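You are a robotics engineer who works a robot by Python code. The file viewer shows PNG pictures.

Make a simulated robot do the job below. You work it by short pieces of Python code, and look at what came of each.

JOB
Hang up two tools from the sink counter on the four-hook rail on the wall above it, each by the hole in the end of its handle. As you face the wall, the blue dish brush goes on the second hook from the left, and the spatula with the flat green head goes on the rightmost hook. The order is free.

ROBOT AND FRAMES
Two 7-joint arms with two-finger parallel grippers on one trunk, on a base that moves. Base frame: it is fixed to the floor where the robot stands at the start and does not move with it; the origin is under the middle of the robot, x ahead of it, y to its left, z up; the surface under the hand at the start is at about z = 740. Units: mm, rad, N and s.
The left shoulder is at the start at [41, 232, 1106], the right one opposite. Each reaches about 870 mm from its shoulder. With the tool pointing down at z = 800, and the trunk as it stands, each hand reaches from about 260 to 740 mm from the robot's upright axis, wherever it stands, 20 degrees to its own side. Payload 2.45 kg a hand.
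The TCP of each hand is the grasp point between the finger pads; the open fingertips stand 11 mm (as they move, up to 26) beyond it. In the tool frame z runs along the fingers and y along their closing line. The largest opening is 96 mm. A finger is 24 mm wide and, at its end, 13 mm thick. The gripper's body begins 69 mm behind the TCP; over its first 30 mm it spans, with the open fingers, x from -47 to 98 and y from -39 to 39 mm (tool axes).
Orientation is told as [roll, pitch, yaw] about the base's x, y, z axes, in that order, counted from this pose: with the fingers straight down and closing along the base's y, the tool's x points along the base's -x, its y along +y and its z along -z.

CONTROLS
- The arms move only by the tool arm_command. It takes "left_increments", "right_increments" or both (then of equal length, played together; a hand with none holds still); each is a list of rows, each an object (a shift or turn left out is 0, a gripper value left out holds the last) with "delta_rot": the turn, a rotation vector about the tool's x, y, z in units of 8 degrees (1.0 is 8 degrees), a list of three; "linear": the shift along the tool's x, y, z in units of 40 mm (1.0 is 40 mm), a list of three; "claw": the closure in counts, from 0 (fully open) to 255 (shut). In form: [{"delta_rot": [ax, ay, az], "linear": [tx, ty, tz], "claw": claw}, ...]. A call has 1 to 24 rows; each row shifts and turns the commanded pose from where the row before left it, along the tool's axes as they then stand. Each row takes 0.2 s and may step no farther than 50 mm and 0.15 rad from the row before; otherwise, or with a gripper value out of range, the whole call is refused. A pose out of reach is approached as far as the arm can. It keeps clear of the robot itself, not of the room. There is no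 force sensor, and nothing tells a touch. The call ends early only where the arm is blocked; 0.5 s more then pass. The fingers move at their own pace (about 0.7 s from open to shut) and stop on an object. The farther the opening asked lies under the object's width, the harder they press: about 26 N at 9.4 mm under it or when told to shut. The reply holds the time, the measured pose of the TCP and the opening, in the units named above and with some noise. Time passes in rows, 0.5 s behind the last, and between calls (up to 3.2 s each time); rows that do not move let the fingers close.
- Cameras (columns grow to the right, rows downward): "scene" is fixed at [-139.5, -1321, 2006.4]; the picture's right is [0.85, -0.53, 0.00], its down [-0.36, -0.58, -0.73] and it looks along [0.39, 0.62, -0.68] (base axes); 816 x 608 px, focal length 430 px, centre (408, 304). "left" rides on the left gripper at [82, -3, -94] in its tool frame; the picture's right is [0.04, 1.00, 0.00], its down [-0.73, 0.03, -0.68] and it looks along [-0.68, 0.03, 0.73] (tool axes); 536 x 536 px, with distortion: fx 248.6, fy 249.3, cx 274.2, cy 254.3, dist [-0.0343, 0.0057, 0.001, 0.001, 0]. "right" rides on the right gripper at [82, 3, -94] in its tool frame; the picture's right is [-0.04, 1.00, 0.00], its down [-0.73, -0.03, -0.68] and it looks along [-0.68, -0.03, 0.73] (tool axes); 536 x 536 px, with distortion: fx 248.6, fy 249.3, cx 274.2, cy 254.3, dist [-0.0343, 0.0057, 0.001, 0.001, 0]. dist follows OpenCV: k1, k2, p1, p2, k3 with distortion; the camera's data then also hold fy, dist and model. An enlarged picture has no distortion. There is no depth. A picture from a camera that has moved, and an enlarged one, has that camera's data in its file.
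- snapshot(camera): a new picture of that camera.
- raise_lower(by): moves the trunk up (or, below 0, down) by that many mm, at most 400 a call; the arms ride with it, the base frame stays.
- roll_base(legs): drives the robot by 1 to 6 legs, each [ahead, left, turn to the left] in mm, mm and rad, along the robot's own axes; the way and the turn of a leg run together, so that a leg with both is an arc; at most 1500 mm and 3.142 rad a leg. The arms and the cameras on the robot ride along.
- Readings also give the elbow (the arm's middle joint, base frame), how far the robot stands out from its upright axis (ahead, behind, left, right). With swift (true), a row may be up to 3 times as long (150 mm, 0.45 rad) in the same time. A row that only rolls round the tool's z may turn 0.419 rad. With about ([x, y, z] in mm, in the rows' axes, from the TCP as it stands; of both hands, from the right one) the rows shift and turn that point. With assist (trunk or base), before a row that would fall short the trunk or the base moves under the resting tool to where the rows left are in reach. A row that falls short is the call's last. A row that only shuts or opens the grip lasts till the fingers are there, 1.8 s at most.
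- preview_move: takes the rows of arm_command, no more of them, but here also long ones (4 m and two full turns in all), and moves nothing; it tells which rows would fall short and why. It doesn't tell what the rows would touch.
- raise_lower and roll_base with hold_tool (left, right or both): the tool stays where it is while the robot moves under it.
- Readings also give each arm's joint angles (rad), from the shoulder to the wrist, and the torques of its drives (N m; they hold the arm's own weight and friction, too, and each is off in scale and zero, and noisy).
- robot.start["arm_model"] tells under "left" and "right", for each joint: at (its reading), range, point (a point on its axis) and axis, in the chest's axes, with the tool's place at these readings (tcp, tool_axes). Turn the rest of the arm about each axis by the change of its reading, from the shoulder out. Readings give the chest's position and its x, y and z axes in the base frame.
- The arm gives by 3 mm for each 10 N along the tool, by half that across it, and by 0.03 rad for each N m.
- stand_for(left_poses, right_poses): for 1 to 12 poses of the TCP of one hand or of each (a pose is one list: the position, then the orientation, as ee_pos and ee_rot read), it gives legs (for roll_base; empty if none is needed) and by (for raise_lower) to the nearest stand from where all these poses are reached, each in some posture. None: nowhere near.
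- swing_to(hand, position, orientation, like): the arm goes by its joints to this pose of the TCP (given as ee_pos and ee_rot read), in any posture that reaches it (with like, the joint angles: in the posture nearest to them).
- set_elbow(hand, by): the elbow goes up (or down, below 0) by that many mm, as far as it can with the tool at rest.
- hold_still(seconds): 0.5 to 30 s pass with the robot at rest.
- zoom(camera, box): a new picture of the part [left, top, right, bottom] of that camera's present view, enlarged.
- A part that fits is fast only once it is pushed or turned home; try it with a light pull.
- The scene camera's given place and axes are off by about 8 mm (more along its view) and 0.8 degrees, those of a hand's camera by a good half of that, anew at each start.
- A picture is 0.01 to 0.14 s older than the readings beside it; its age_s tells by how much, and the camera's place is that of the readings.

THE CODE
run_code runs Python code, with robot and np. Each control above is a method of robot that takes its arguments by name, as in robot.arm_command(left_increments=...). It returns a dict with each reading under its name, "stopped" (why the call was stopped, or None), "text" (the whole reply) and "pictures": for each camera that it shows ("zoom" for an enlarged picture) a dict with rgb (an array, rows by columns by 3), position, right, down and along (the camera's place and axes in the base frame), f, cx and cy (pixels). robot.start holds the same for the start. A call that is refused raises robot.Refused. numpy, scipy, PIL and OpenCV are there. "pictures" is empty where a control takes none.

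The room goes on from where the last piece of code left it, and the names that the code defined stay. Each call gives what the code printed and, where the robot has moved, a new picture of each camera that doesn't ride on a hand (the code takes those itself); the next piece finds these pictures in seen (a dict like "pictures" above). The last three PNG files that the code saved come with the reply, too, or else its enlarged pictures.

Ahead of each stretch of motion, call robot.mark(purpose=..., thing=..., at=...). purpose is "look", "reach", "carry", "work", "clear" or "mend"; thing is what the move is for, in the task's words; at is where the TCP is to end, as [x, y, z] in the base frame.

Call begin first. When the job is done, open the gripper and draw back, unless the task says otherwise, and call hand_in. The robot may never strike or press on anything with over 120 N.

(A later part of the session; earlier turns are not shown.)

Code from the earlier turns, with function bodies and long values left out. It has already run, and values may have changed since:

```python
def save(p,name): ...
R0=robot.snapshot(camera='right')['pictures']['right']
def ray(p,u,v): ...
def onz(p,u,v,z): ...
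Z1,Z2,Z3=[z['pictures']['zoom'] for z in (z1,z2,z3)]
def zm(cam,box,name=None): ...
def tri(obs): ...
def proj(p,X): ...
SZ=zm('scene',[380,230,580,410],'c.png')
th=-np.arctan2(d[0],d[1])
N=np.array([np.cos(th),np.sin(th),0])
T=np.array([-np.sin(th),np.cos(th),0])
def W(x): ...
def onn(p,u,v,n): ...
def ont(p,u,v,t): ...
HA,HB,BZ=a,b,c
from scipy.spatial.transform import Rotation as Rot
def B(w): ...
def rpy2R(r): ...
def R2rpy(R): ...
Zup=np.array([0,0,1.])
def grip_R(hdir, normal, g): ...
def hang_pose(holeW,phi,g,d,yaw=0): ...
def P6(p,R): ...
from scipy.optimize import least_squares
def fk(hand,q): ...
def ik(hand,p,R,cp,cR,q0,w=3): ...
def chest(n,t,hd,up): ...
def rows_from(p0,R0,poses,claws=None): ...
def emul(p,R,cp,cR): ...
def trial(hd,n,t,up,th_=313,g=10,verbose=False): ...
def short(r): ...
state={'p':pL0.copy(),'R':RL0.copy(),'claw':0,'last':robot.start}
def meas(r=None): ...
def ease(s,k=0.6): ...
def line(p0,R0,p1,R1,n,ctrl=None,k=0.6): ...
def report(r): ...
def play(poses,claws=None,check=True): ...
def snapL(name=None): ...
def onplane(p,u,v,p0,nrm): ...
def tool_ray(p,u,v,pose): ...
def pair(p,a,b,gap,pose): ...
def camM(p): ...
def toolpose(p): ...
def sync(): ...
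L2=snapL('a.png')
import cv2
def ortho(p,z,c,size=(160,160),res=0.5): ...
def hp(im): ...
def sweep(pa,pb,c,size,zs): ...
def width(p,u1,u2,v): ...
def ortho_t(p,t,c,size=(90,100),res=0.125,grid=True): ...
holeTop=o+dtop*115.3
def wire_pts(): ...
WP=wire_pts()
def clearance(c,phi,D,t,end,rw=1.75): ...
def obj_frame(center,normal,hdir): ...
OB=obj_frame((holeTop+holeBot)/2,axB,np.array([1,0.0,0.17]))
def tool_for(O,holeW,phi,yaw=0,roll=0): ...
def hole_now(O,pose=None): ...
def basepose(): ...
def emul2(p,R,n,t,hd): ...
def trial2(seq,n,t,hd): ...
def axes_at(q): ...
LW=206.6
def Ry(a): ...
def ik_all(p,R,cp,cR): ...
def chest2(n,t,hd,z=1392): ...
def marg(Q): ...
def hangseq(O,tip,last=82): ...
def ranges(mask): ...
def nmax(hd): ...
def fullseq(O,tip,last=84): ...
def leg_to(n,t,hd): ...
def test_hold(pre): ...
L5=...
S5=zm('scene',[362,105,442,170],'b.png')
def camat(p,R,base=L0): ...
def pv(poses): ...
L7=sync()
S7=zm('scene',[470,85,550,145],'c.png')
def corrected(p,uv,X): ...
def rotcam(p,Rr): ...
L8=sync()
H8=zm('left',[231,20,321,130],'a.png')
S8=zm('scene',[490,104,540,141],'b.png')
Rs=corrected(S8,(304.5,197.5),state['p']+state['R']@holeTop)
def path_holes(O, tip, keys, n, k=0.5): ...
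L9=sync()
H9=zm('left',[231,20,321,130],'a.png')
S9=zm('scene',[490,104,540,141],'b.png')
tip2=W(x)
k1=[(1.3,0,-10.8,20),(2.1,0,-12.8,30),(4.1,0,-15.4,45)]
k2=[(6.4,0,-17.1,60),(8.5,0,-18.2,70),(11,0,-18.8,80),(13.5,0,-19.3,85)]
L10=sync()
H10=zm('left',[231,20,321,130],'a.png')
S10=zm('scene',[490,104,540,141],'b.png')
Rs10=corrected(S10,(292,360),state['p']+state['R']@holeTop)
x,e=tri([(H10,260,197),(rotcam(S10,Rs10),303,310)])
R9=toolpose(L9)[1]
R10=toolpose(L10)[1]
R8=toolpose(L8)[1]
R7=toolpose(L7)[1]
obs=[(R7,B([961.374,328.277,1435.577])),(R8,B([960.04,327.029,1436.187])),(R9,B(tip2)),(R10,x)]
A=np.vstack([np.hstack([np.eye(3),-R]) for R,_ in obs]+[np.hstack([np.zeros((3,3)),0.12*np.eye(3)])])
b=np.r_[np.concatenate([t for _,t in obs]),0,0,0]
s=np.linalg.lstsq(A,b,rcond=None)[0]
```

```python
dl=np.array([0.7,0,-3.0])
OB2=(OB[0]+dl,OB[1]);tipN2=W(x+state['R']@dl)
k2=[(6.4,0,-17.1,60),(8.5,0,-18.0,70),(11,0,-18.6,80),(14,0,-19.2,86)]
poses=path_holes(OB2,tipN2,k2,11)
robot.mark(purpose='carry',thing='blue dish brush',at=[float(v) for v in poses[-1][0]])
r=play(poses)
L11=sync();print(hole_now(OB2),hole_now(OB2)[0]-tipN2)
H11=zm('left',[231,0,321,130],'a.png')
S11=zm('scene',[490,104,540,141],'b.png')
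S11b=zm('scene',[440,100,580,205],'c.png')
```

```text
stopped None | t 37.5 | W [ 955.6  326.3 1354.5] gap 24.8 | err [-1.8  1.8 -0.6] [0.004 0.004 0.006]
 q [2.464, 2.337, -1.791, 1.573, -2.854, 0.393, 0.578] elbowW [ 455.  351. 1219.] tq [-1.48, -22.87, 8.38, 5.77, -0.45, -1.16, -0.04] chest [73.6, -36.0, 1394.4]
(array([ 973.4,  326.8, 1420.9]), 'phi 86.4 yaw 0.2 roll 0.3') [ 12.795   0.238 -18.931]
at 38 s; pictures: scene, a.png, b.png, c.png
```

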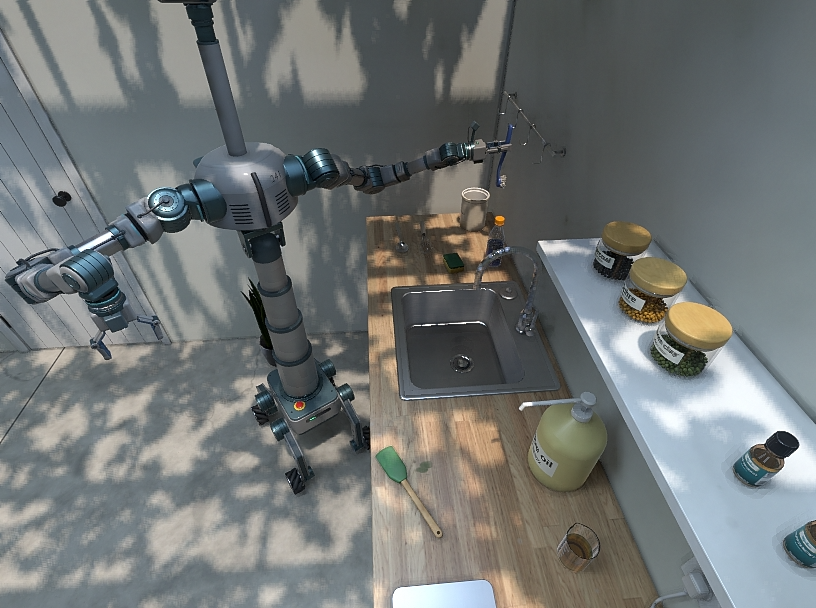

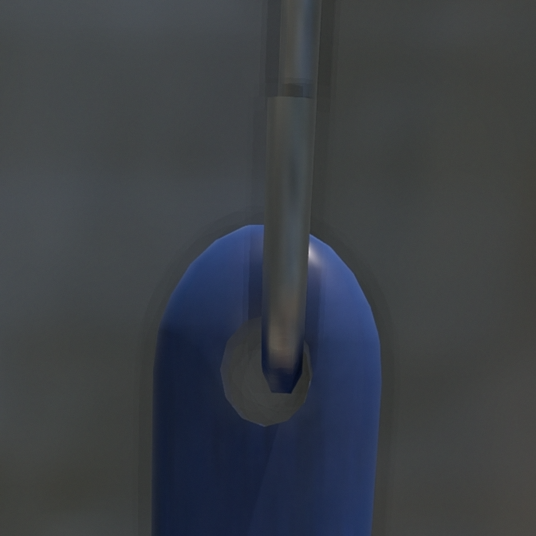

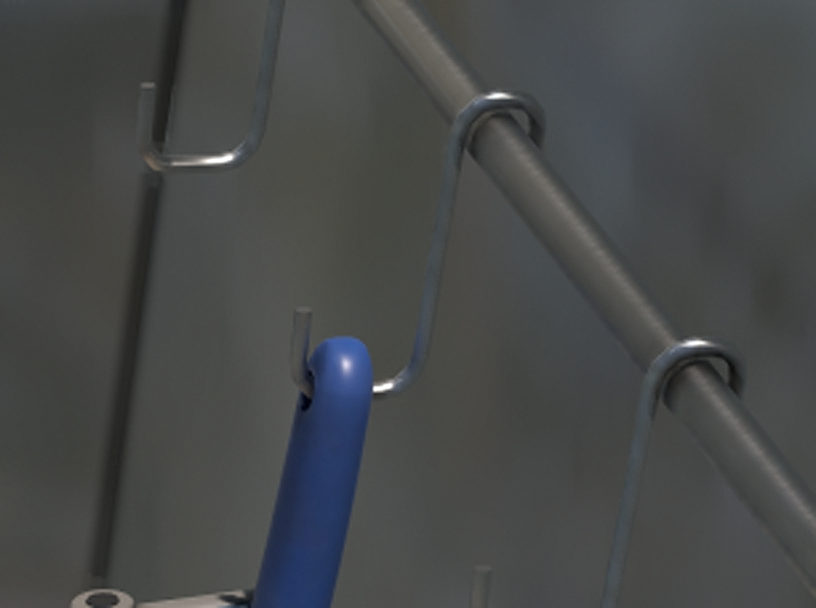

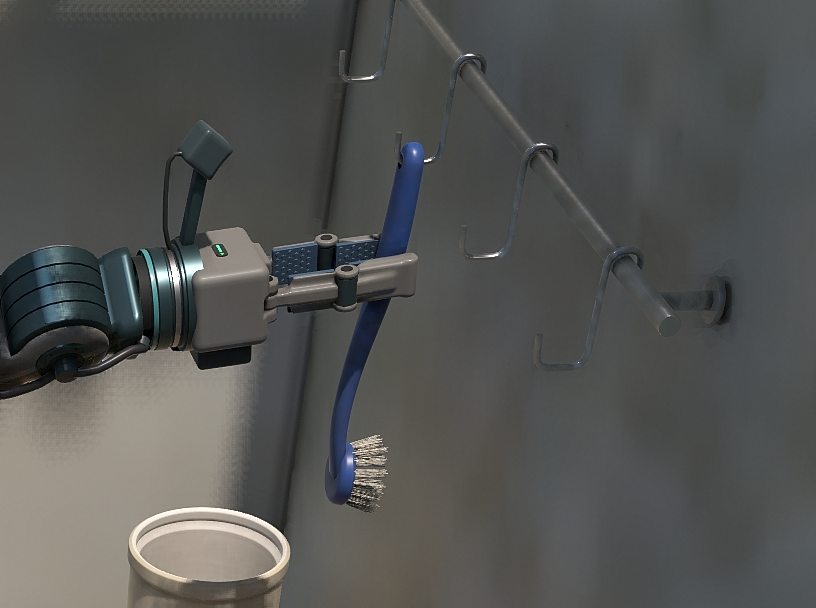

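```python
p0,R0_=state['p'].copy(),state['R'].copy()
p1=p0-N*130-T*10+Zup*10
R1=Rot.from_rotvec(T*np.radians(16)).as_matrix()@R0_
print(R1[:,2]@Zup,R0_[:,2]@Zup)
poses=[(p0,R0_),(p0,R0_)]+line(p0,R0_,p1,R1,7)
claws=[150,110]+[110]*7
print(pv(poses))
robot.mark(purpose='clear',thing='blue dish brush',at=[float(v) for v in p1])
r=play(poses,claws)
L12=sync();save(L12,'a.png')
S12=zm('scene',[490,104,540,141],'b.png')
S12b=zm('scene',[440,100,580,205],'c.png')
```

```text
-0.1738138972297757 0.10418493542338927
every row is in reach
stopped None | t 41.0 | W [ 828.7  315.7 1364.3] gap 54.8 | err [ 2.   0.7 -0.9] [0.004 0.002 0.001]
 q [2.204, 2.545, -1.545, 2.065, -2.536, 0.881, 0.518] elbowW [ 368.  399. 1238.] tq [-3.65, -13.5, 8.27, 3.32, -0.67, -1.08, -0.05] chest [72.0, -34.9, 1393.7]
at 42 s; pictures: scene, a.png, b.png, c.png
```

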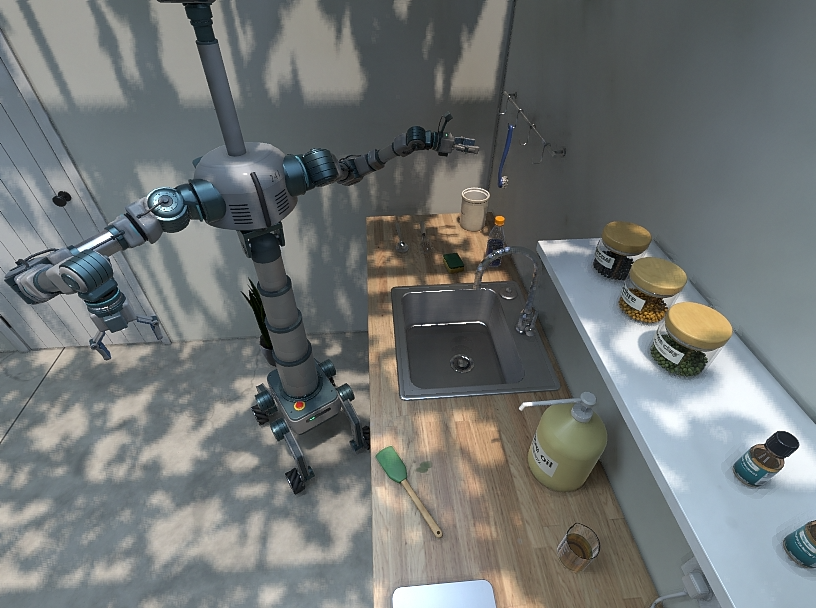

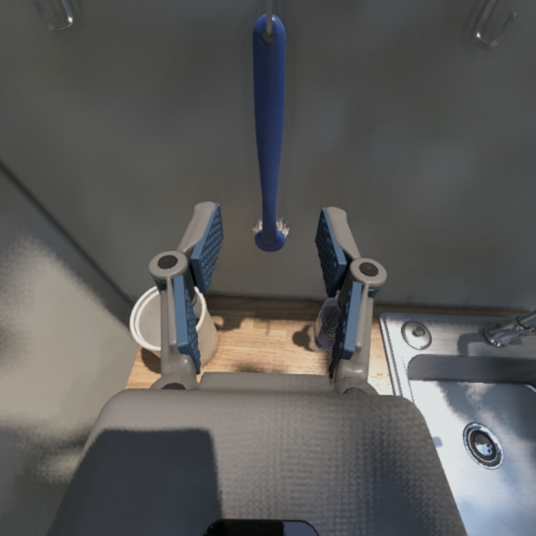

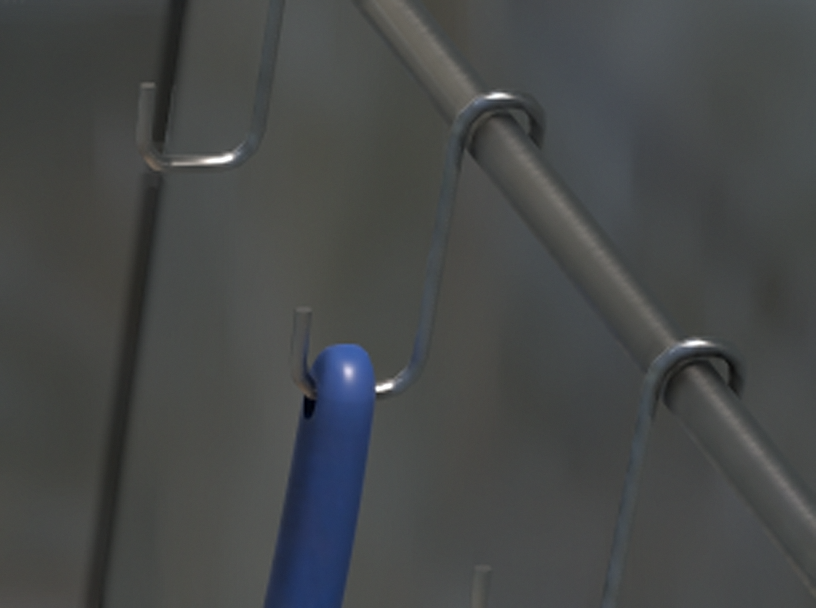

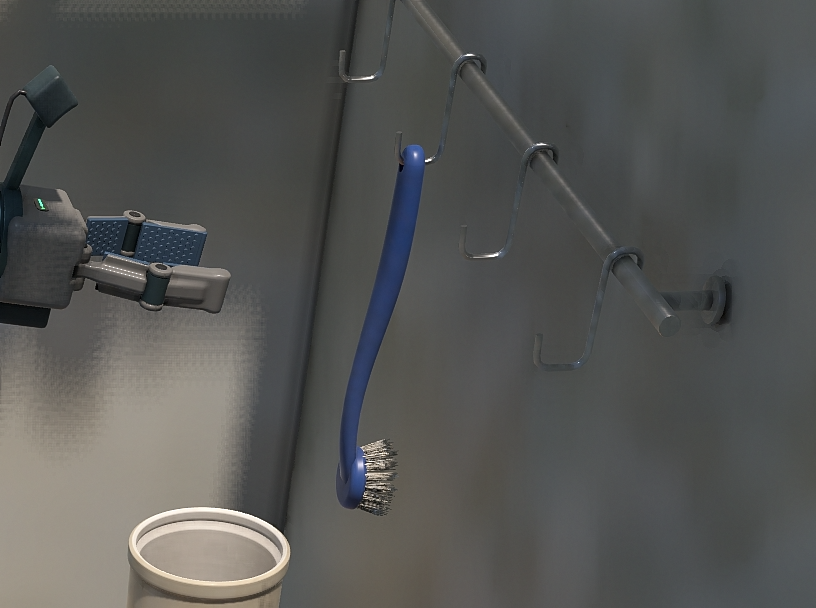

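```python
# 6-dof touch-up of the scene camera from points measured by hand
tip2h=B([960.3,327.3,1436.3])
cor=[(S8,(303,310),tip2h),(S7,(506,548),B([960.8,174.7,1436.5])),(S5,(653,372),toolpose(L5)[0]+toolpose(L5)[1]@holeTop),(BZ,(322,500),toolpose(L2)[0]+toolpose(L2)[1]@(holeTop+[0,-1.5,0])),(BZ,(181,25),B([422,595,905])),(SZ,(346,449),tri([(L5,423,57),(L7,409,265),(R0,224,242)])[0])]
def adj(p,v):
    q=rotcam(p,Rot.from_rotvec(v[:3]).as_matrix());q['position']=np.array(p['position'])+v[3:];return q
def f(v):
    o=[]
    for p,uv,X in cor:
        a,d=ray(adj(p,v),*uv);o+=list(np.cross(X-a,d)/2)
    return np.r_[o,v[:3]/0.014,v[3:]/9]
sv=least_squares(f,np.zeros(6),x_scale=[.01]*3+[8]*3).x;print(sv,f(sv).round(1))
Z3c=adj(Z3,sv)
spH=onz(Z3c,517,480,914);spN=onz(Z3c,355,238,914);spT=onz(Z3c,260,96,910)
print(W(spH),W(spN),W(spT),'edge',W(onz(Z3c,211,600,905)),W(onz(Z3c,200,5,905)))
hs=spH-spN;hs[2]=0;hs/=np.linalg.norm(hs)
tip4=W(ont(adj(HA,sv),162,389,22));print(tip4)
SP=zm('scene',[415,510,455,545],'a.png');SP2=zm('scene',[368,440,428,495],'b.png')
gS=8
OS=obj_frame([70*np.cos(np.radians(gS))-1,-2,21+70*np.sin(np.radians(gS))],np.array([np.sin(np.radians(gS)),0,-np.cos(np.radians(gS))]),np.array([1,0,0.]))
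RgS=grip_R(hs,Zup,np.radians(gS));pgS=spH-RgS@OS[0];pgS[2]=933
for tb in (-330,-350,-370,-390,-410):
    sh=T*(2.5-tb)
    P=[(B([640,120,1280]),Rot.from_matrix([state['R'],RgS]).mean([1,1]).as_matrix()),(pgS+sh+[0,0,110],RgS),(pgS+sh,RgS),(pgS+sh+[0,0,110],RgS)]
    P+=[(p+sh,R) for p,R in [tool_for(OS,[680,-350,1330],15,-35)]+fullseq(OS,tip4)[:-1]]
    print(tb,pv(P)[:140])
```

```text
[ -0.     -0.006  -0.003 -12.274  14.127   1.972] [-0.5  0.  -0.9  0.  -0.1 -0.1 -0.3  0.2 -0.  -0.5  0.  -0.3  0.8  0.6  1.4  0.3 -0.8 -0.3 -0.  -0.4 -0.2 -1.4  1.6  0.2]
[ 571.621 -855.231  914.   ] [ 499.003 -723.103  914.   ] [ 449.967 -631.72   910.   ] edge [ 414.649 -894.675  905.   ] [ 415.797 -565.941  905.   ]
[ 959.111   22.    1438.685]
-330 left hand would fall short: row 1, 2, 3, 4 (row 1: joint 1, 2 at its end (1 is at the shoulder); short by 226.0 mm and 0.646 rad; another po
-350 left hand would fall short: row 1, 2, 3, 4 (row 1: joint 1, 2 at its end (1 is at the shoulder); short by 226.0 mm and 0.646 rad; another po
-370 left hand would fall short: row 1, 2, 3, 4, 5 (row 1: joint 1, 2 at its end (1 is at the shoulder); short by 226.0 mm and 0.646 rad; another
-390 left hand would fall short: row 1, 2, 3, 4, 5, 7 (row 1: joint 1, 2 at its end (1 is at the shoulder); short by 226.0 mm and 0.646 rad; anot
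-410 left hand would fall short: row 1, 2, 3, 4, 5, 7, 8 (row 1: joint 1, 2 at its end (1 is at the shoulder); short by 226.0 mm and 0.646 rad; a
at 42 s; pictures: scene, a.png, b.png
```

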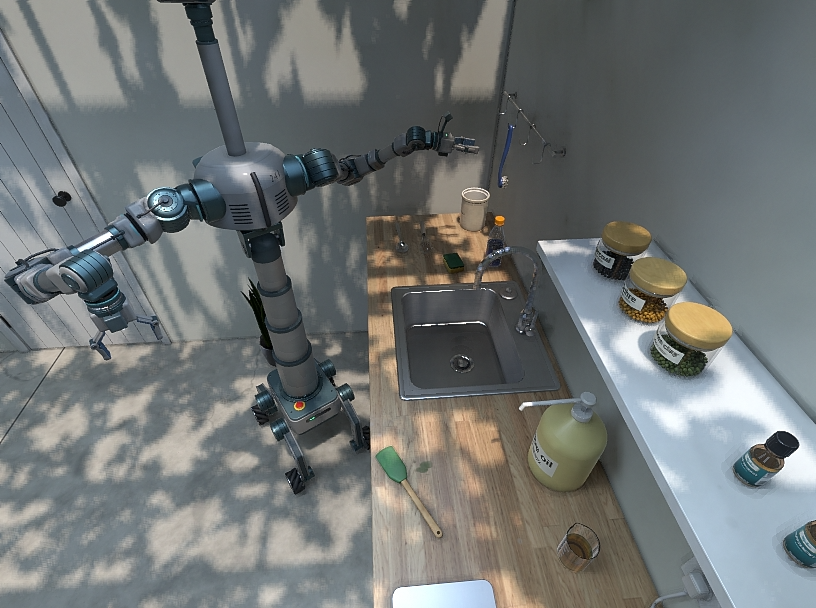

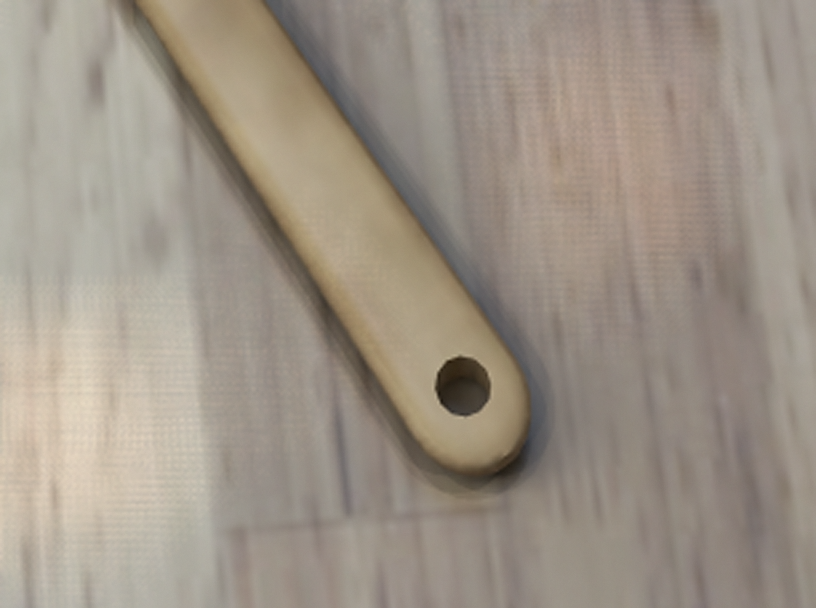

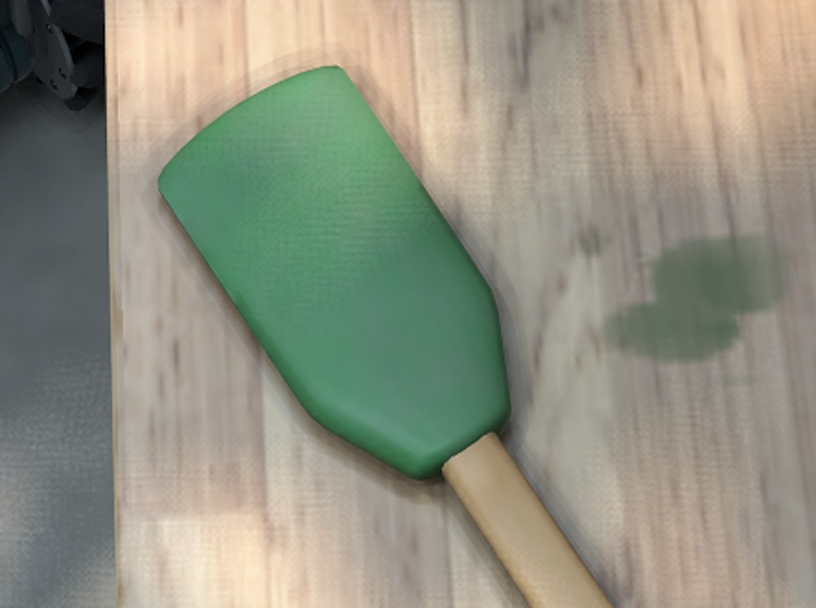

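```python
from scipy.interpolate import CubicSpline
from scipy.spatial.transform import RotationSpline
def Rpy_(pitch,yaw):
    n=N*np.cos(np.radians(yaw))+T*np.sin(np.radians(yaw));return grip_R(n,Zup,np.radians(90-pitch))
def spline(keys,n,k=0.6,wrist=True):
    P=np.array([p-(LW*R[:,2] if wrist else 0) for p,R in keys]);Q=Rot.from_matrix([R for p,R in keys])
    d=np.maximum(np.linalg.norm(np.diff([p for p,R in keys],axis=0),axis=1),330*(Q[:-1].inv()*Q[1:]).magnitude())
    s=np.r_[0,np.cumsum(d)];s/=s[-1];cs=CubicSpline(s,P,bc_type='natural');rs=RotationSpline(s,Q);out=[]
    for i in range(1,n+1):
        u=min(1,ease(i/n,k));R=rs(u).as_matrix();out.append((cs(u)+(LW*R[:,2] if wrist else 0),R))
    return out
def wk(w,pitch,yaw): R=Rpy_(pitch,yaw);return B(w)+LW*R[:,2],R
def steps(poses):
    P=[(state['p'],state['R'])]+poses
    return max(np.linalg.norm(b[0]-a[0]) for a,b in zip(P,P[1:])).round(1),max(Rot.from_matrix(a[1].T@b[1]).magnitude() for a,b in zip(P,P[1:])).round(3)
tb=-355;sh=T*(2.5-tb)
end=(pgS+sh+[0,0,150]-hs*15,RgS);print(W(end[0]),W(end[0]-LW*RgS[:,2]))
for keys in ([wk((660,150,1440),42,-8),wk((620,-110,1410),70,-35)],[wk((680,170,1470),48,-5),wk((630,-100,1440),72,-35)],[wk((650,100,1400),45,-20),wk((600,-150,1370),70,-45)]):
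    poses=spline([(state['p'],state['R'])]+keys+[end],24,k=0.35)
    print(steps(poses),pv(poses))
    print(np.array([W(p) for p,R in poses[::3]]).round().tolist())
```

```text
[ 527.997 -422.51  1083.   ] [ 514.148 -397.311 1287.589]
Traceback (most recent call last):
  File "code41", line 21, in <module>
    print(steps(poses),pv(poses))
          ~~~~~^^^^^^^
  File "code41", line 16, in steps
    return max(np.linalg.norm(b[0]-a[0]) for a,b in zip(P,P[1:])).round(1),max(Rot.from_matrix(a[1].T@b[1]).magnitude() for a,b in zip(P,P[1:])).round(3)
                                                                           ^^^^^^^^^^^^^^^^^^^^^^^^^^^^^^^^^^^^^^^^^^^^^^^^^^^^^^^^^^^^^^^^^^^^^^^^^^^
AttributeError: 'float' object has no attribute 'round'
at 42 s; pictures: none, as the robot has not moved
```

```python
def steps(poses):
    P=[(state['p'],state['R'])]+poses
    return round(float(max(np.linalg.norm(b[0]-a[0]) for a,b in zip(P,P[1:]))),1),round(float(max(Rot.from_matrix(a[1].T@b[1]).magnitude() for a,b in zip(P,P[1:]))),3)
for keys in ([wk((660,150,1440),42,-8),wk((620,-110,1410),70,-35)],[wk((680,170,1470),48,-5),wk((630,-100,1440),72,-35)],[wk((650,100,1400),45,-20),wk((600,-150,1370),70,-45)]):
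    poses=spline([(state['p'],state['R'])]+keys+[end],24,k=0.35)
    print(steps(poses),pv(poses))
    print(np.array([W(p) for p,R in poses[::3]]).round().tolist())
```

```text
(42.7, 0.102) every row is in reach
[[831.0, 291.0, 1357.0], [830.0, 208.0, 1327.0], [805.0, 107.0, 1296.0], [757.0, -3.0, 1265.0], [700.0, -111.0, 1231.0], [643.0, -213.0, 1189.0], [594.0, -305.0, 1145.0], [551.0, -382.0, 1105.0]]
(47.8, 0.112) every row is in reach
[[833.0, 297.0, 1359.0], [837.0, 234.0, 1336.0], [814.0, 147.0, 1314.0], [765.0, 32.0, 1293.0], [705.0, -92.0, 1260.0], [646.0, -206.0, 1213.0], [595.0, -303.0, 1159.0], [552.0, -381.0, 1110.0]]
(43.0, 0.097) every row is in reach
[[830.0, 292.0, 1355.0], [828.0, 211.0, 1318.0], [809.0, 112.0, 1277.0], [766.0, 4.0, 1239.0], [706.0, -105.0, 1206.0], [645.0, -208.0, 1173.0], [594.0, -301.0, 1137.0], [551.0, -380.0, 1102.0]]
at 42 s; pictures: scene
```

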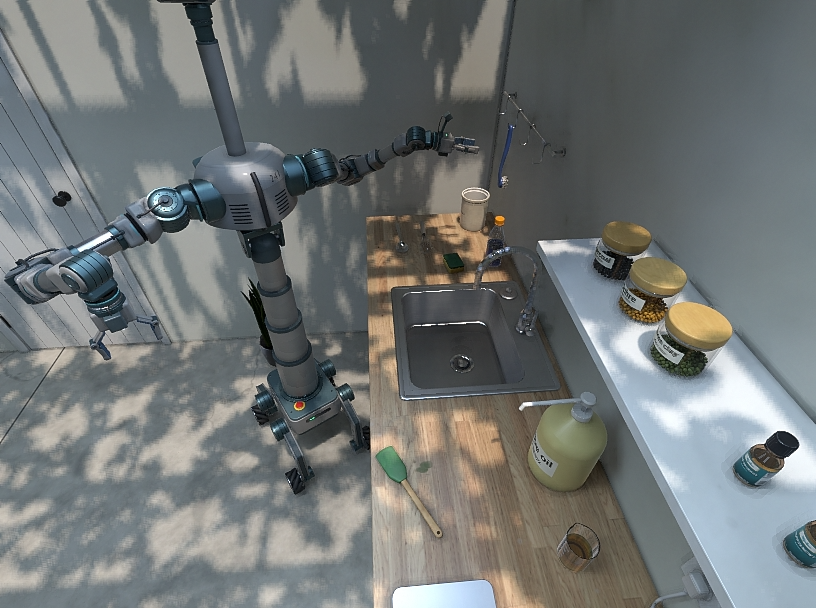

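```python
keys=[wk((660,150,1440),42,-8),wk((620,-110,1410),70,-35)]
for tb in (-330,-345,-360,-375,-390):
    sh=T*(2.5-tb)
    P=keys+[(pgS+sh+[0,0,150],RgS),(pgS+sh,RgS),(pgS+sh+[0,0,110],RgS)]
    P+=[(p+sh,R) for p,R in [tool_for(OS,[720,-400,1380],15,-30)]+fullseq(OS,tip4)[:-1]]
    cp,cR=chest2(78,tb,-59.3)
    print(tb,round(ik_all(pgS,RgS,cp,cR)[1]),round(ik_all(*hangseq(OS,tip4)[0],cp,cR)[1]),pv(P)[:150])
```

```text
-330 640 645 every row is in reach
-345 627 651 every row is in reach
-360 615 657 every row is in reach
-375 602 663 every row is in reach
-390 590 670 left hand would fall short: row 8 (row 8: the arm is stretched; short by 4.0 mm and 0.017 rad; another posture of the arm reaches the last pose; with
at 42 s; pictures: scene
```

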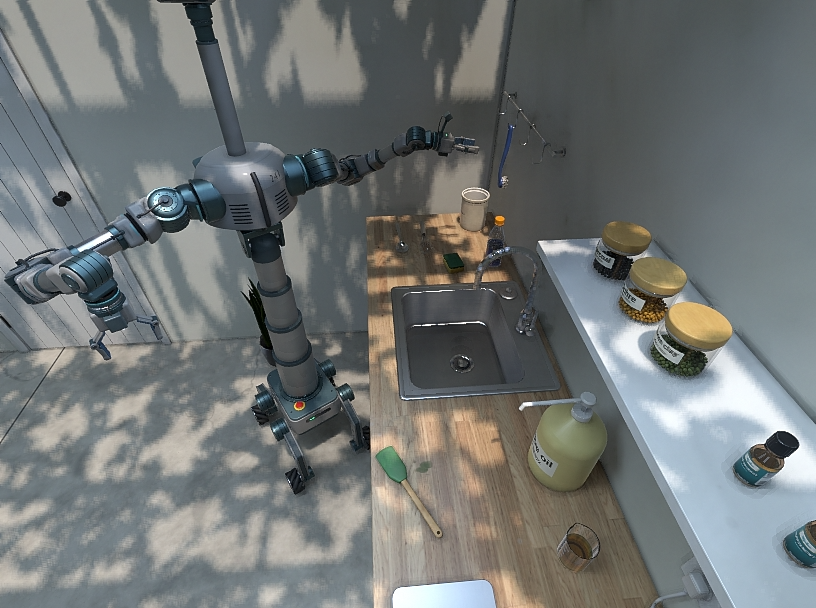

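```python
tb=-338;sh=T*(2.5-tb)
end=(pgS+sh+[0,0,115]-hs*5,RgS)
poses=spline([(state['p'],state['R'])]+keys+[end],24,k=0.5);print(steps(poses))
robot.mark(purpose='reach',thing='spatula with the flat green head',at=[float(v) for v in pgS])
r=play(poses,list(np.linspace(110,135,24)))
if r is not None and r['stopped'] is None:
    leg=leg_to(77,tb,-59.3);leg[2]=0.0;print(leg)
    r=robot.roll_base(legs=[leg]);state['last']=r;print(r['stopped'])
    x_,y_,h_=r['robot x, y, heading'];print(W([x_,y_,0]),np.degrees(h_-th),W(r['left_elbow']),W(r['left_ee_pos']))
M1=sync();save(M1,'a.png')
M1z=zm('left',[215,30,345,160],'b.png')
```

```text
(47.3, 0.109)
stopped None | t 47.7 | W [ 530.9 -448.5 1047.4] gap 46.4 | err [-1.9 -0.2 -0.6] [ 0.    -0.001 -0.002]
 q [1.522, 0.401, -1.941, 1.161, -1.553, 1.089, 0.756] elbowW [ 547. -119. 1370.] tq [15.34, 1.08, 8.03, -0.84, -0.21, -0.21, -0.06] chest [68.6, -40.7, 1393.8]
[292.1563171280238, -174.8815501422712, 0.0]
None
[  79.941 -341.499    0.   ] -59.44763343628339 [ 550.41  -467.372 1368.4  ] [ 531.43  -793.122 1048.1  ]
at 51 s; pictures: scene, a.png, b.png
```

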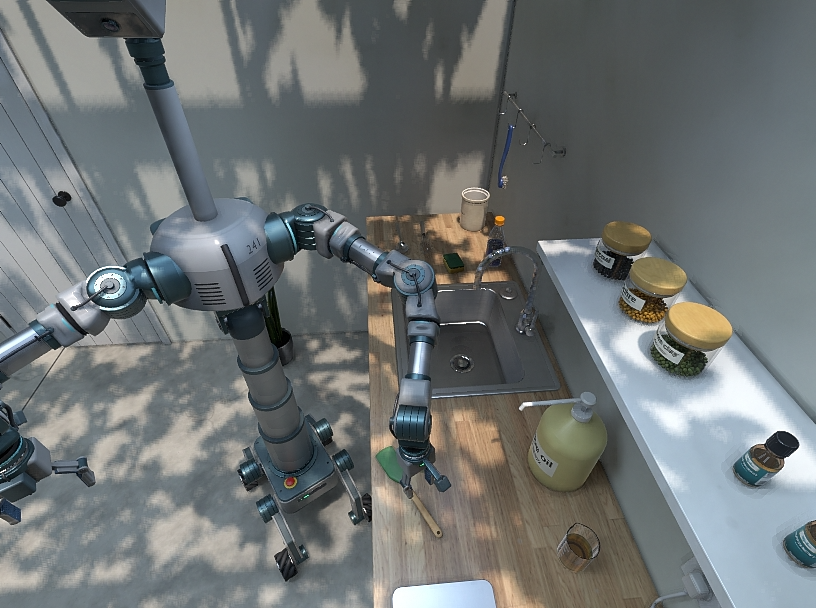

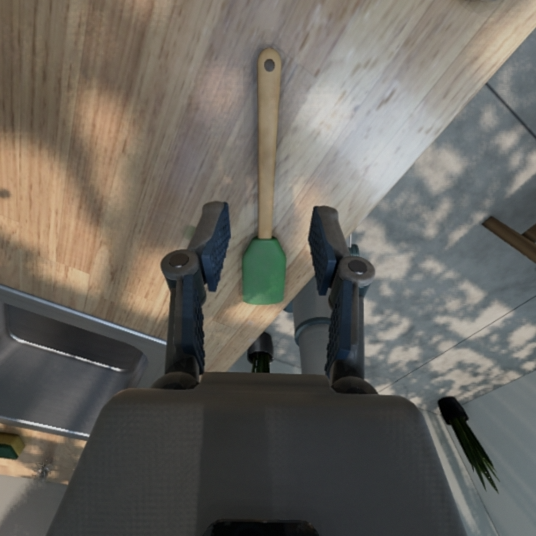

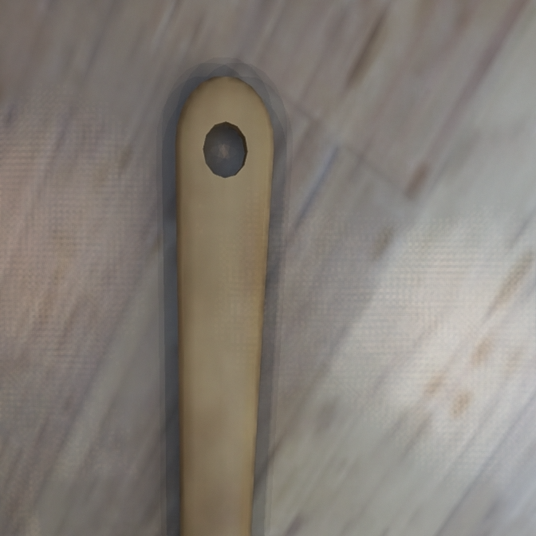

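```python
hS=onz(M1z,225.5,149.5,914);nS=onz(M1,265.3,237,914);print(W(hS),W(nS),W(spH),W(spN))
print('dia',width(M1z,203,248,150)*np.linalg.norm(hS-M1z['position']),'w',width(M1z,177,274,150)*np.linalg.norm(hS-M1z['position']))
hs=hS-nS;hs[2]=0;hs/=np.linalg.norm(hs)
RgS=grip_R(hs,Zup,np.radians(5))
pgS=hS-74*hs+2.0*RgS[:,1];pgS[2]=938
robot.mark(purpose='reach',thing='spatula with the flat green head',at=[float(v) for v in pgS-[0,0,5]])
r=play(line(state['p'],state['R'],pgS,RgS,7,ctrl=pgS+[0,0,50],k=0.9),list(np.linspace(135,160,7)))
M2=sync();save(M2,'a.png');print(W(state['p']),W(pgS))
M2z=zm('left',[231,10,321,110],'b.png')
SM=zm('scene',[385,470,465,545],'c.png')
c0=W(hS)
zs=np.arange(895,916,0.25)
for c,s in [((c0[0]+25,c0[1]+45),(36,40)),((c0[0]-55,c0[1]+15),(36,36)),((c0[0]+60,c0[1]+70),(40,40)),((c0[0]-90,c0[1]+20),(40,40))]:
    print(np.round(c),sweep(M1,M2,c,s,zs),sweep(M2,Z3c,c,s,zs))
```

```text
[ 574.658 -859.371  914.   ] [ 500.073 -723.844  914.   ] [ 571.621 -855.231  914.   ] [ 499.003 -723.103  914.   ]
dia 8.654531956149366 w 18.647866053765643
stopped None | t 53.3 | W [ 538.9 -796.7  937.8] gap 35.9 | err [ 1.7 -1.2 -0.2] [-0.001 -0.     0.   ]
 q [1.29, 0.237, -1.918, 0.759, -1.515, 1.012, 0.538] elbowW [ 504. -493. 1289.] tq [15.91, 1.17, 5.32, -0.91, -0.13, -0.1, 0.05] chest [-87.3, -347.4, 1393.9]
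[ 537.611 -796.68   937.379] [ 537.227 -795.505  938.   ]
[ 600. -814.] (np.float64(915.25), np.float64(0.4)) (np.float64(903.5), np.float64(0.19))
[ 520. -844.] (np.float64(903.75), np.float64(0.84)) (np.float64(898.25), np.float64(0.58))
[ 635. -789.] (np.float64(912.75), np.float64(0.81)) (np.float64(895.0), np.float64(0.14))
[ 485. -839.] (np.float64(906.25), np.float64(0.82)) (np.float64(902.5), np.float64(0.61))
at 53 s; pictures: scene, a.png, b.png, c.png
```

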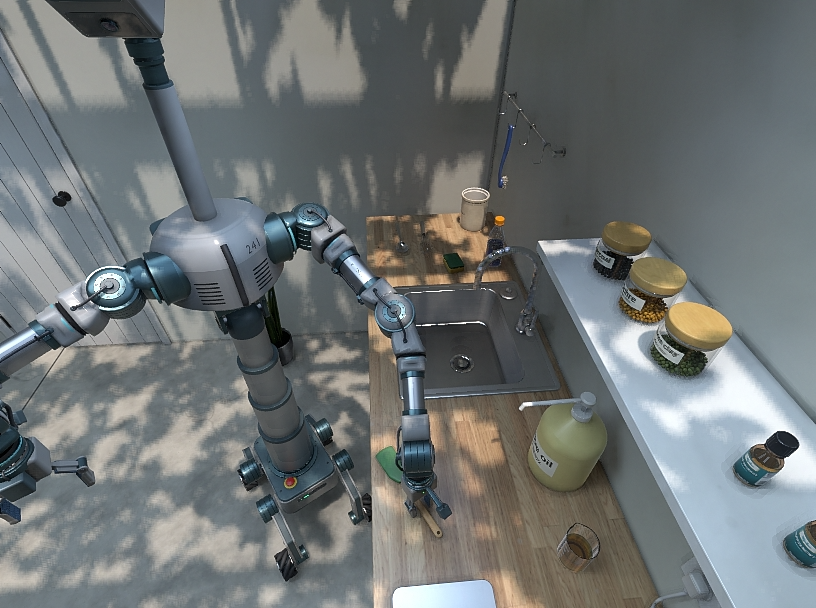

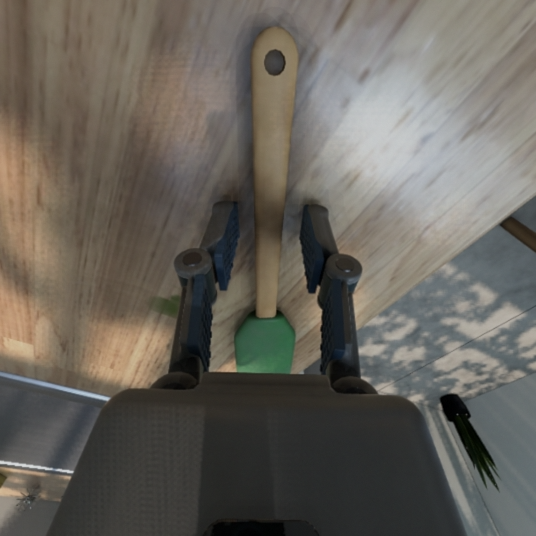

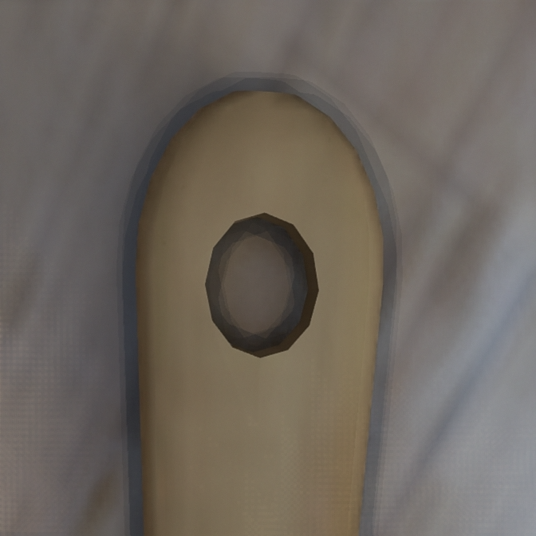

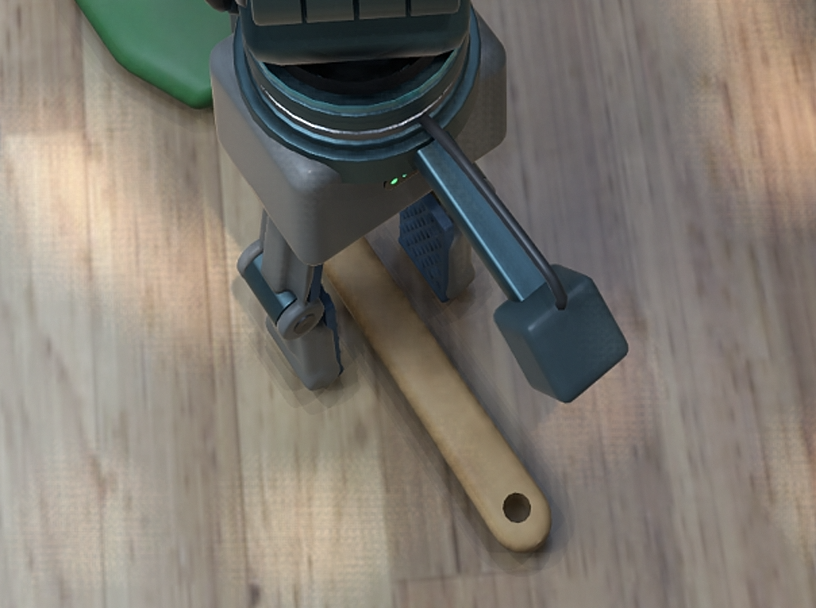

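```python
def fitz(pa,pb,c,size,z0=905,maskf=None):
    res=0.5
    a=hp(ortho(pa,z0,c,size,res));b=hp(ortho(pb,z0,c,size,res));P=[];Q=[]
    for v in range(40,a.shape[0]-40,24):
        for u in range(40,a.shape[1]-40,24):
            X=B([c[0]-size[0]/2+u*res,c[1]-size[1]/2+v*res,z0])
            if not maskf(X): continue
            m=cv2.matchTemplate(b[v-38:v+38,u-38:u+38],a[v-24:v+24,u-24:u+24],cv2.TM_CCOEFF_NORMED)
            _,mx,_,(i,j)=cv2.minMaxLoc(m)
            if mx>0.65 and 0<i<28 and 0<j<28:
                di=(m[j,i-1]-m[j,i+1])/(2*(m[j,i-1]-2*m[j,i]+m[j,i+1]));dj=(m[j-1,i]-m[j+1,i])/(2*(m[j-1,i]-2*m[j,i]+m[j+1,i]))
                P.append((u,v));Q.append((u+i+di-14,v+j+dj-14))
    M,inl=cv2.estimateAffinePartial2D(np.array(P,np.float32),np.array(Q,np.float32),ransacReprojThreshold=1.0)
    s=np.hypot(M[0,0],M[0,1]);ha=pa['position'][2]-z0;hb_=pb['position'][2]-z0
    return z0+(s-1)/(1/hb_-1/ha),len(P),int(inl.sum())
ss=np.cross(Zup,hs)
def mk(X):
    l=abs((X-hS)@ss);al=(hS-X)@hs;u,v=proj(M2,X)
    return l>24 and 25<u<510 and 25<v<(180 if l<75 else 260) and X@N>440
print(fitz(M1,M2,(560,-810),(260,220),maskf=mk))
BIG=adj(Z3,sv)
print(fitz(BIG,M2,(560,-810),(260,220),maskf=mk))
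print(fitz(BIG,M1,(560,-810),(260,220),maskf=mk))
w1=width(M1z,177,274,150);w2=width(M2z,137,384,285);dz=M1['position'][2]-M2['position'][2];D2=dz/(w2/w1-1);print('handle widest at z',M2['position'][2]-D2,w2*D2)
F2=zm('left',[200,180,340,300],'a.png')
```

```text
(np.float64(908.92973751513), 86, 68)
(np.float64(908.5353707061847), 66, 43)
(np.float64(910.1463078888598), 94, 78)
handle widest at z 921.4247246676237 18.042781524008873
at 53 s; pictures: a.png
```

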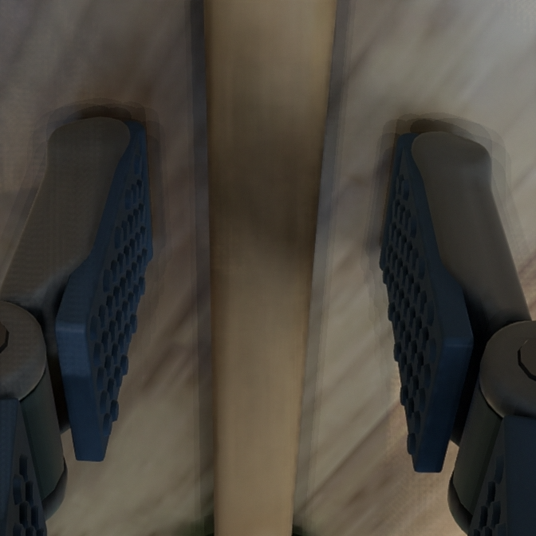

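```python
tp=toolpose(F2)
for a,b in [((145,124),(397,135)),((152,250),(381,259))]:
    q=pair(F2,a,b,35.9,tp);print(q,[W(tp[0]+tp[1]@v).round(1) for v in q])
```

```text
(array([ 10.7, -20.2,  23.6]), array([10.5, 15.7, 23.4])) [array([ 561.4, -798.1,  914.8]), array([ 529.8, -815.2,  915. ])]
(array([-10.9, -20.3,  22.1]), array([-11.1,  15.6,  21.9])) [array([ 551. , -779.1,  914.4]), array([ 519.5, -796.2,  914.6])]
at 53 s; pictures: none, as the robot has not moved
```

```python
p=state['p']+[0,0,-3.0]
robot.mark(purpose='reach',thing='spatula with the flat green head',at=[float(v) for v in p])
r=play([(p,state['R']),(p,state['R'])],[185,255])
M3=sync();save(M3,'a.png');print(W(state['p']))
M3z=zm('left',[250,35,300,90],'b.png')
F3=zm('left',[200,180,340,300],'c.png')
```

```text
stopped None | t 54.0 | W [ 538.  -795.9  938.3] gap 17.7 | err [0.4 0.8 3.9] [ 0.002 -0.003  0.001]
 q [1.285, 0.23, -1.915, 0.745, -1.51, 1.014, 0.529] elbowW [ 500. -493. 1290.] tq [14.11, 0.92, 4.0, -1.22, -0.31, 0.05, 0.0] chest [-87.1, -345.6, 1392.6]
[ 538.084 -796.336  936.475]
at 54 s; pictures: scene, a.png, b.png, c.png
```

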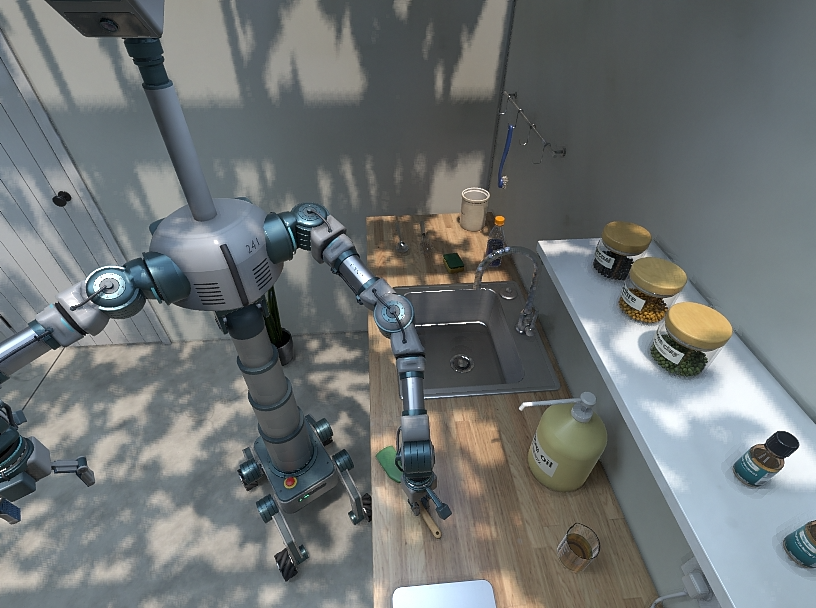

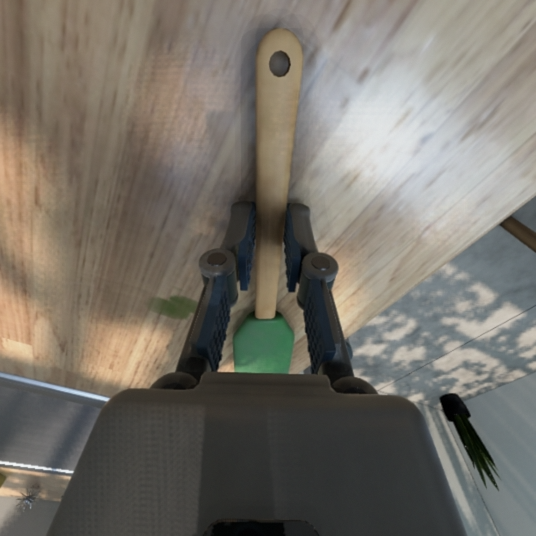

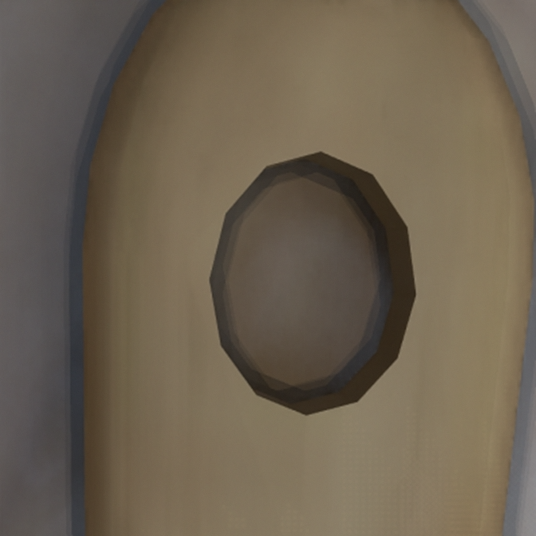

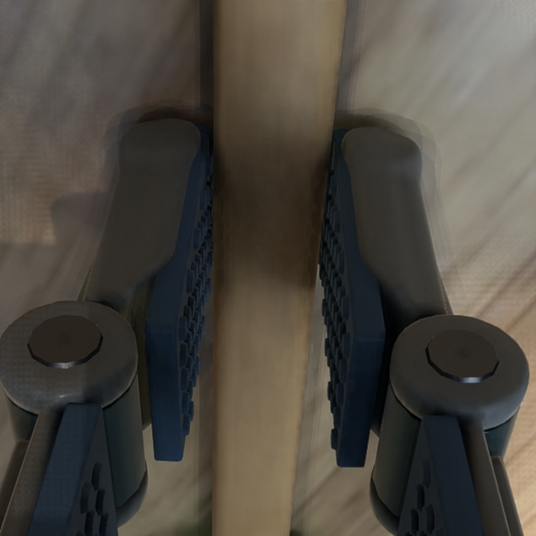

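```python
robot.mark(purpose='carry',thing='spatula with the flat green head',at=[float(v) for v in tool_for(OS,tip4+[-3,0,13],14)[0]])
p1=state['p']+B([12,35,110])
r=play(line(state['p'],state['R'],p1,state['R'],7,ctrl=state['p']+[0,0,55],k=0.9))
M4=sync();save(M4,'a.png');print(W(state['p']))
M4z=zm('left',[250,35,300,90],'b.png')
SM=zm('scene',[370,420,480,545],'c.png')
```

```text
stopped None | t 55.9 | W [ 550.2 -761.  1047.5] gap 17.1 | err [0.1 0.4 1. ] [0.002 0.002 0.   ]
 q [1.518, 0.487, -1.922, 1.227, -1.55, 1.133, 0.724] elbowW [ 572. -443. 1368.] tq [15.19, 0.11, 8.72, -1.12, -0.06, 0.02, -0.07] chest [-86.4, -346.8, 1392.5]
[ 550.219 -759.71  1046.704]
at 56 s; pictures: scene, a.png, b.png, c.png
```

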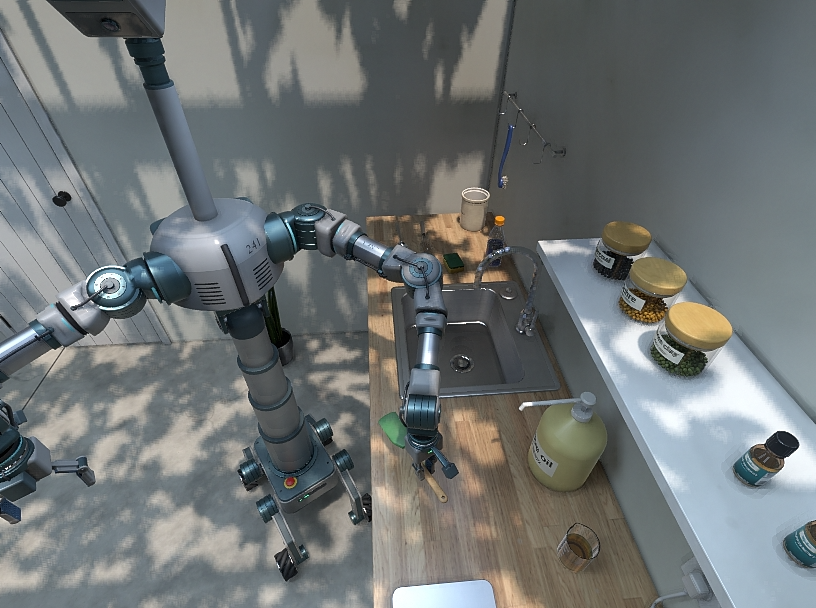

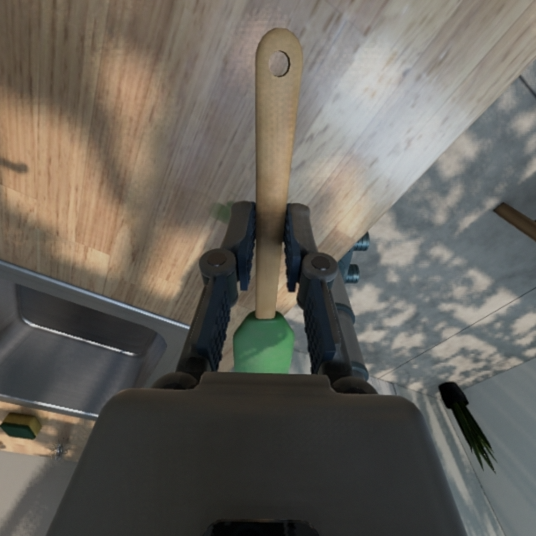

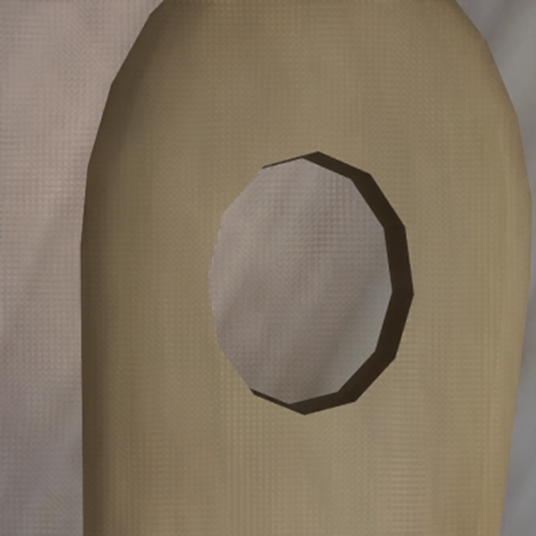

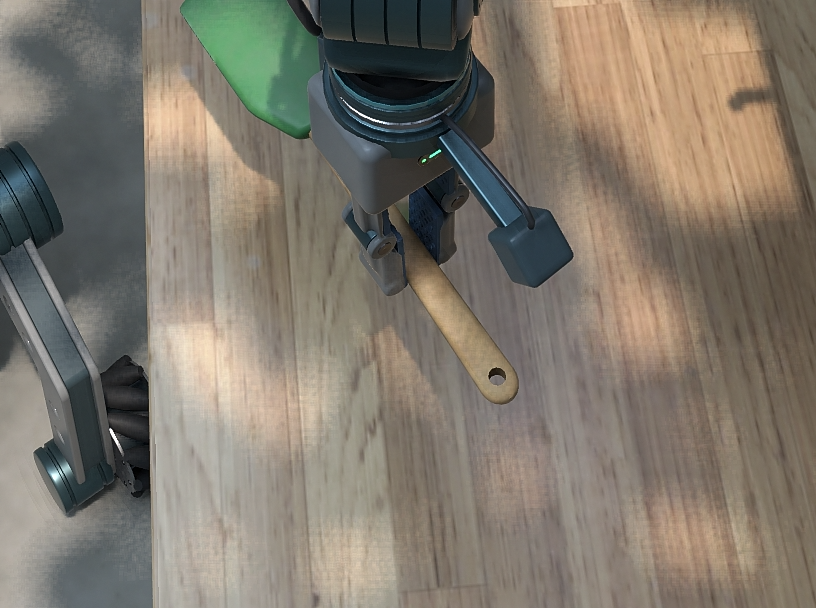

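```python
tp=toolpose(M4z)
o,dT=tool_ray(M4z,311,283,tp);_,dB=tool_ray(M4z,296.5,281,tp)
sTop=o+dT*119;sBot=o+dB*127.7
_,dn_=tool_ray(M4,265.5,317,tp);neck=o+dn_*((sTop+np.array([-np.cos(.087),0,-np.sin(.087)])*150-o)@dn_)
print(sTop,sBot,neck,'dia',width(M4z,208,413,287)*119)
ax=sTop-sBot;ax/=np.linalg.norm(ax);print(ax)
OS=obj_frame((sTop+sBot)/2,ax,sTop-neck);print(OS)
def hangseqS(O,tip,last=88):
    tip=np.array(tip,float)
    L=[((-3.4,0,13),14),((0.5,0,-7),14),((2,0,-13.4),30),((3.4,0,-16.2),45),((6,0,-17.8),62),((9,0,-18.8),76),((14,0,-19.5),last)]
    return [tool_for(O,tip+d,ph) for d,ph in L]
appr=tool_for(OS,tip4+[-35,-42,45],27)
keysS=[wk((600,-480,1480),78,-40),wk((680,-230,1610),68,-15)]
poses=spline([(state['p'],state['R'])]+keysS+[appr],24,k=0.7);print(steps(poses))
print(pv(poses[2::3]+hangseqS(OS,tip4)))
print(np.array([W(p+R@sTop) for p,R in poses[2::3]]).round().tolist())
print(np.array([W(p+R@(sTop-250*OS[1][:,0])) for p,R in poses[2::3]]).round().tolist())
c=camat(*appr);print(proj(c,B(tip4)))
for phi in (14,20,30,45,60,75):
    best=[]
    for n in np.arange(-2,16,0.25):
        for z in np.arange(-23,-5,0.25):
            c=np.array([n,z])
            if np.linalg.norm(WP[:110]-c,axis=1).min()<3.0: best.append((min(clearance(c,np.radians(phi),8.5,8.7,11,1.9)),n,z))
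    best=np.array(best);m=best[:,0].max();print(phi,round(m,2),best[best[:,0]>m-0.1][:,1:].mean(0).round(1))
```

```text
[72.008 -0.881 24.561] [71.321 -1.368 33.242] [-78.328  -3.437  10.125] dia 8.420681335269915
[ 0.079  0.056 -0.995]
(array([71.665, -1.124, 28.902]), array([[ 0.997,  0.022,  0.079],
       [ 0.018, -0.998,  0.056],
       [ 0.08 , -0.054, -0.995]]))
(54.0, 0.082)
every row is in reach
[[602.0, -781.0, 1071.0], [631.0, -703.0, 1146.0], [673.0, -595.0, 1239.0], [737.0, -462.0, 1331.0], [807.0, -317.0, 1404.0], [863.0, -183.0, 1450.0], [902.0, -80.0, 1475.0], [922.0, -20.0, 1488.0]]
[[473.0, -567.0, 1064.0], [480.0, -504.0, 1130.0], [496.0, -421.0, 1211.0], [530.0, -330.0, 1286.0], [580.0, -235.0, 1337.0], [634.0, -141.0, 1361.0], [675.0, -65.0, 1370.0], [699.0, -20.0, 1374.0]]
[195.867  33.805]
14 1.63 [  0.8 -11.8]
20 1.38 [  1.1 -12.6]
30 0.98 [  1.8 -14.2]
45 0.82 [  3.3 -16.2]
60 0.92 [  5.2 -17.6]
75 1.49 [  7.4 -18.5]
at 56 s; pictures: scene
```

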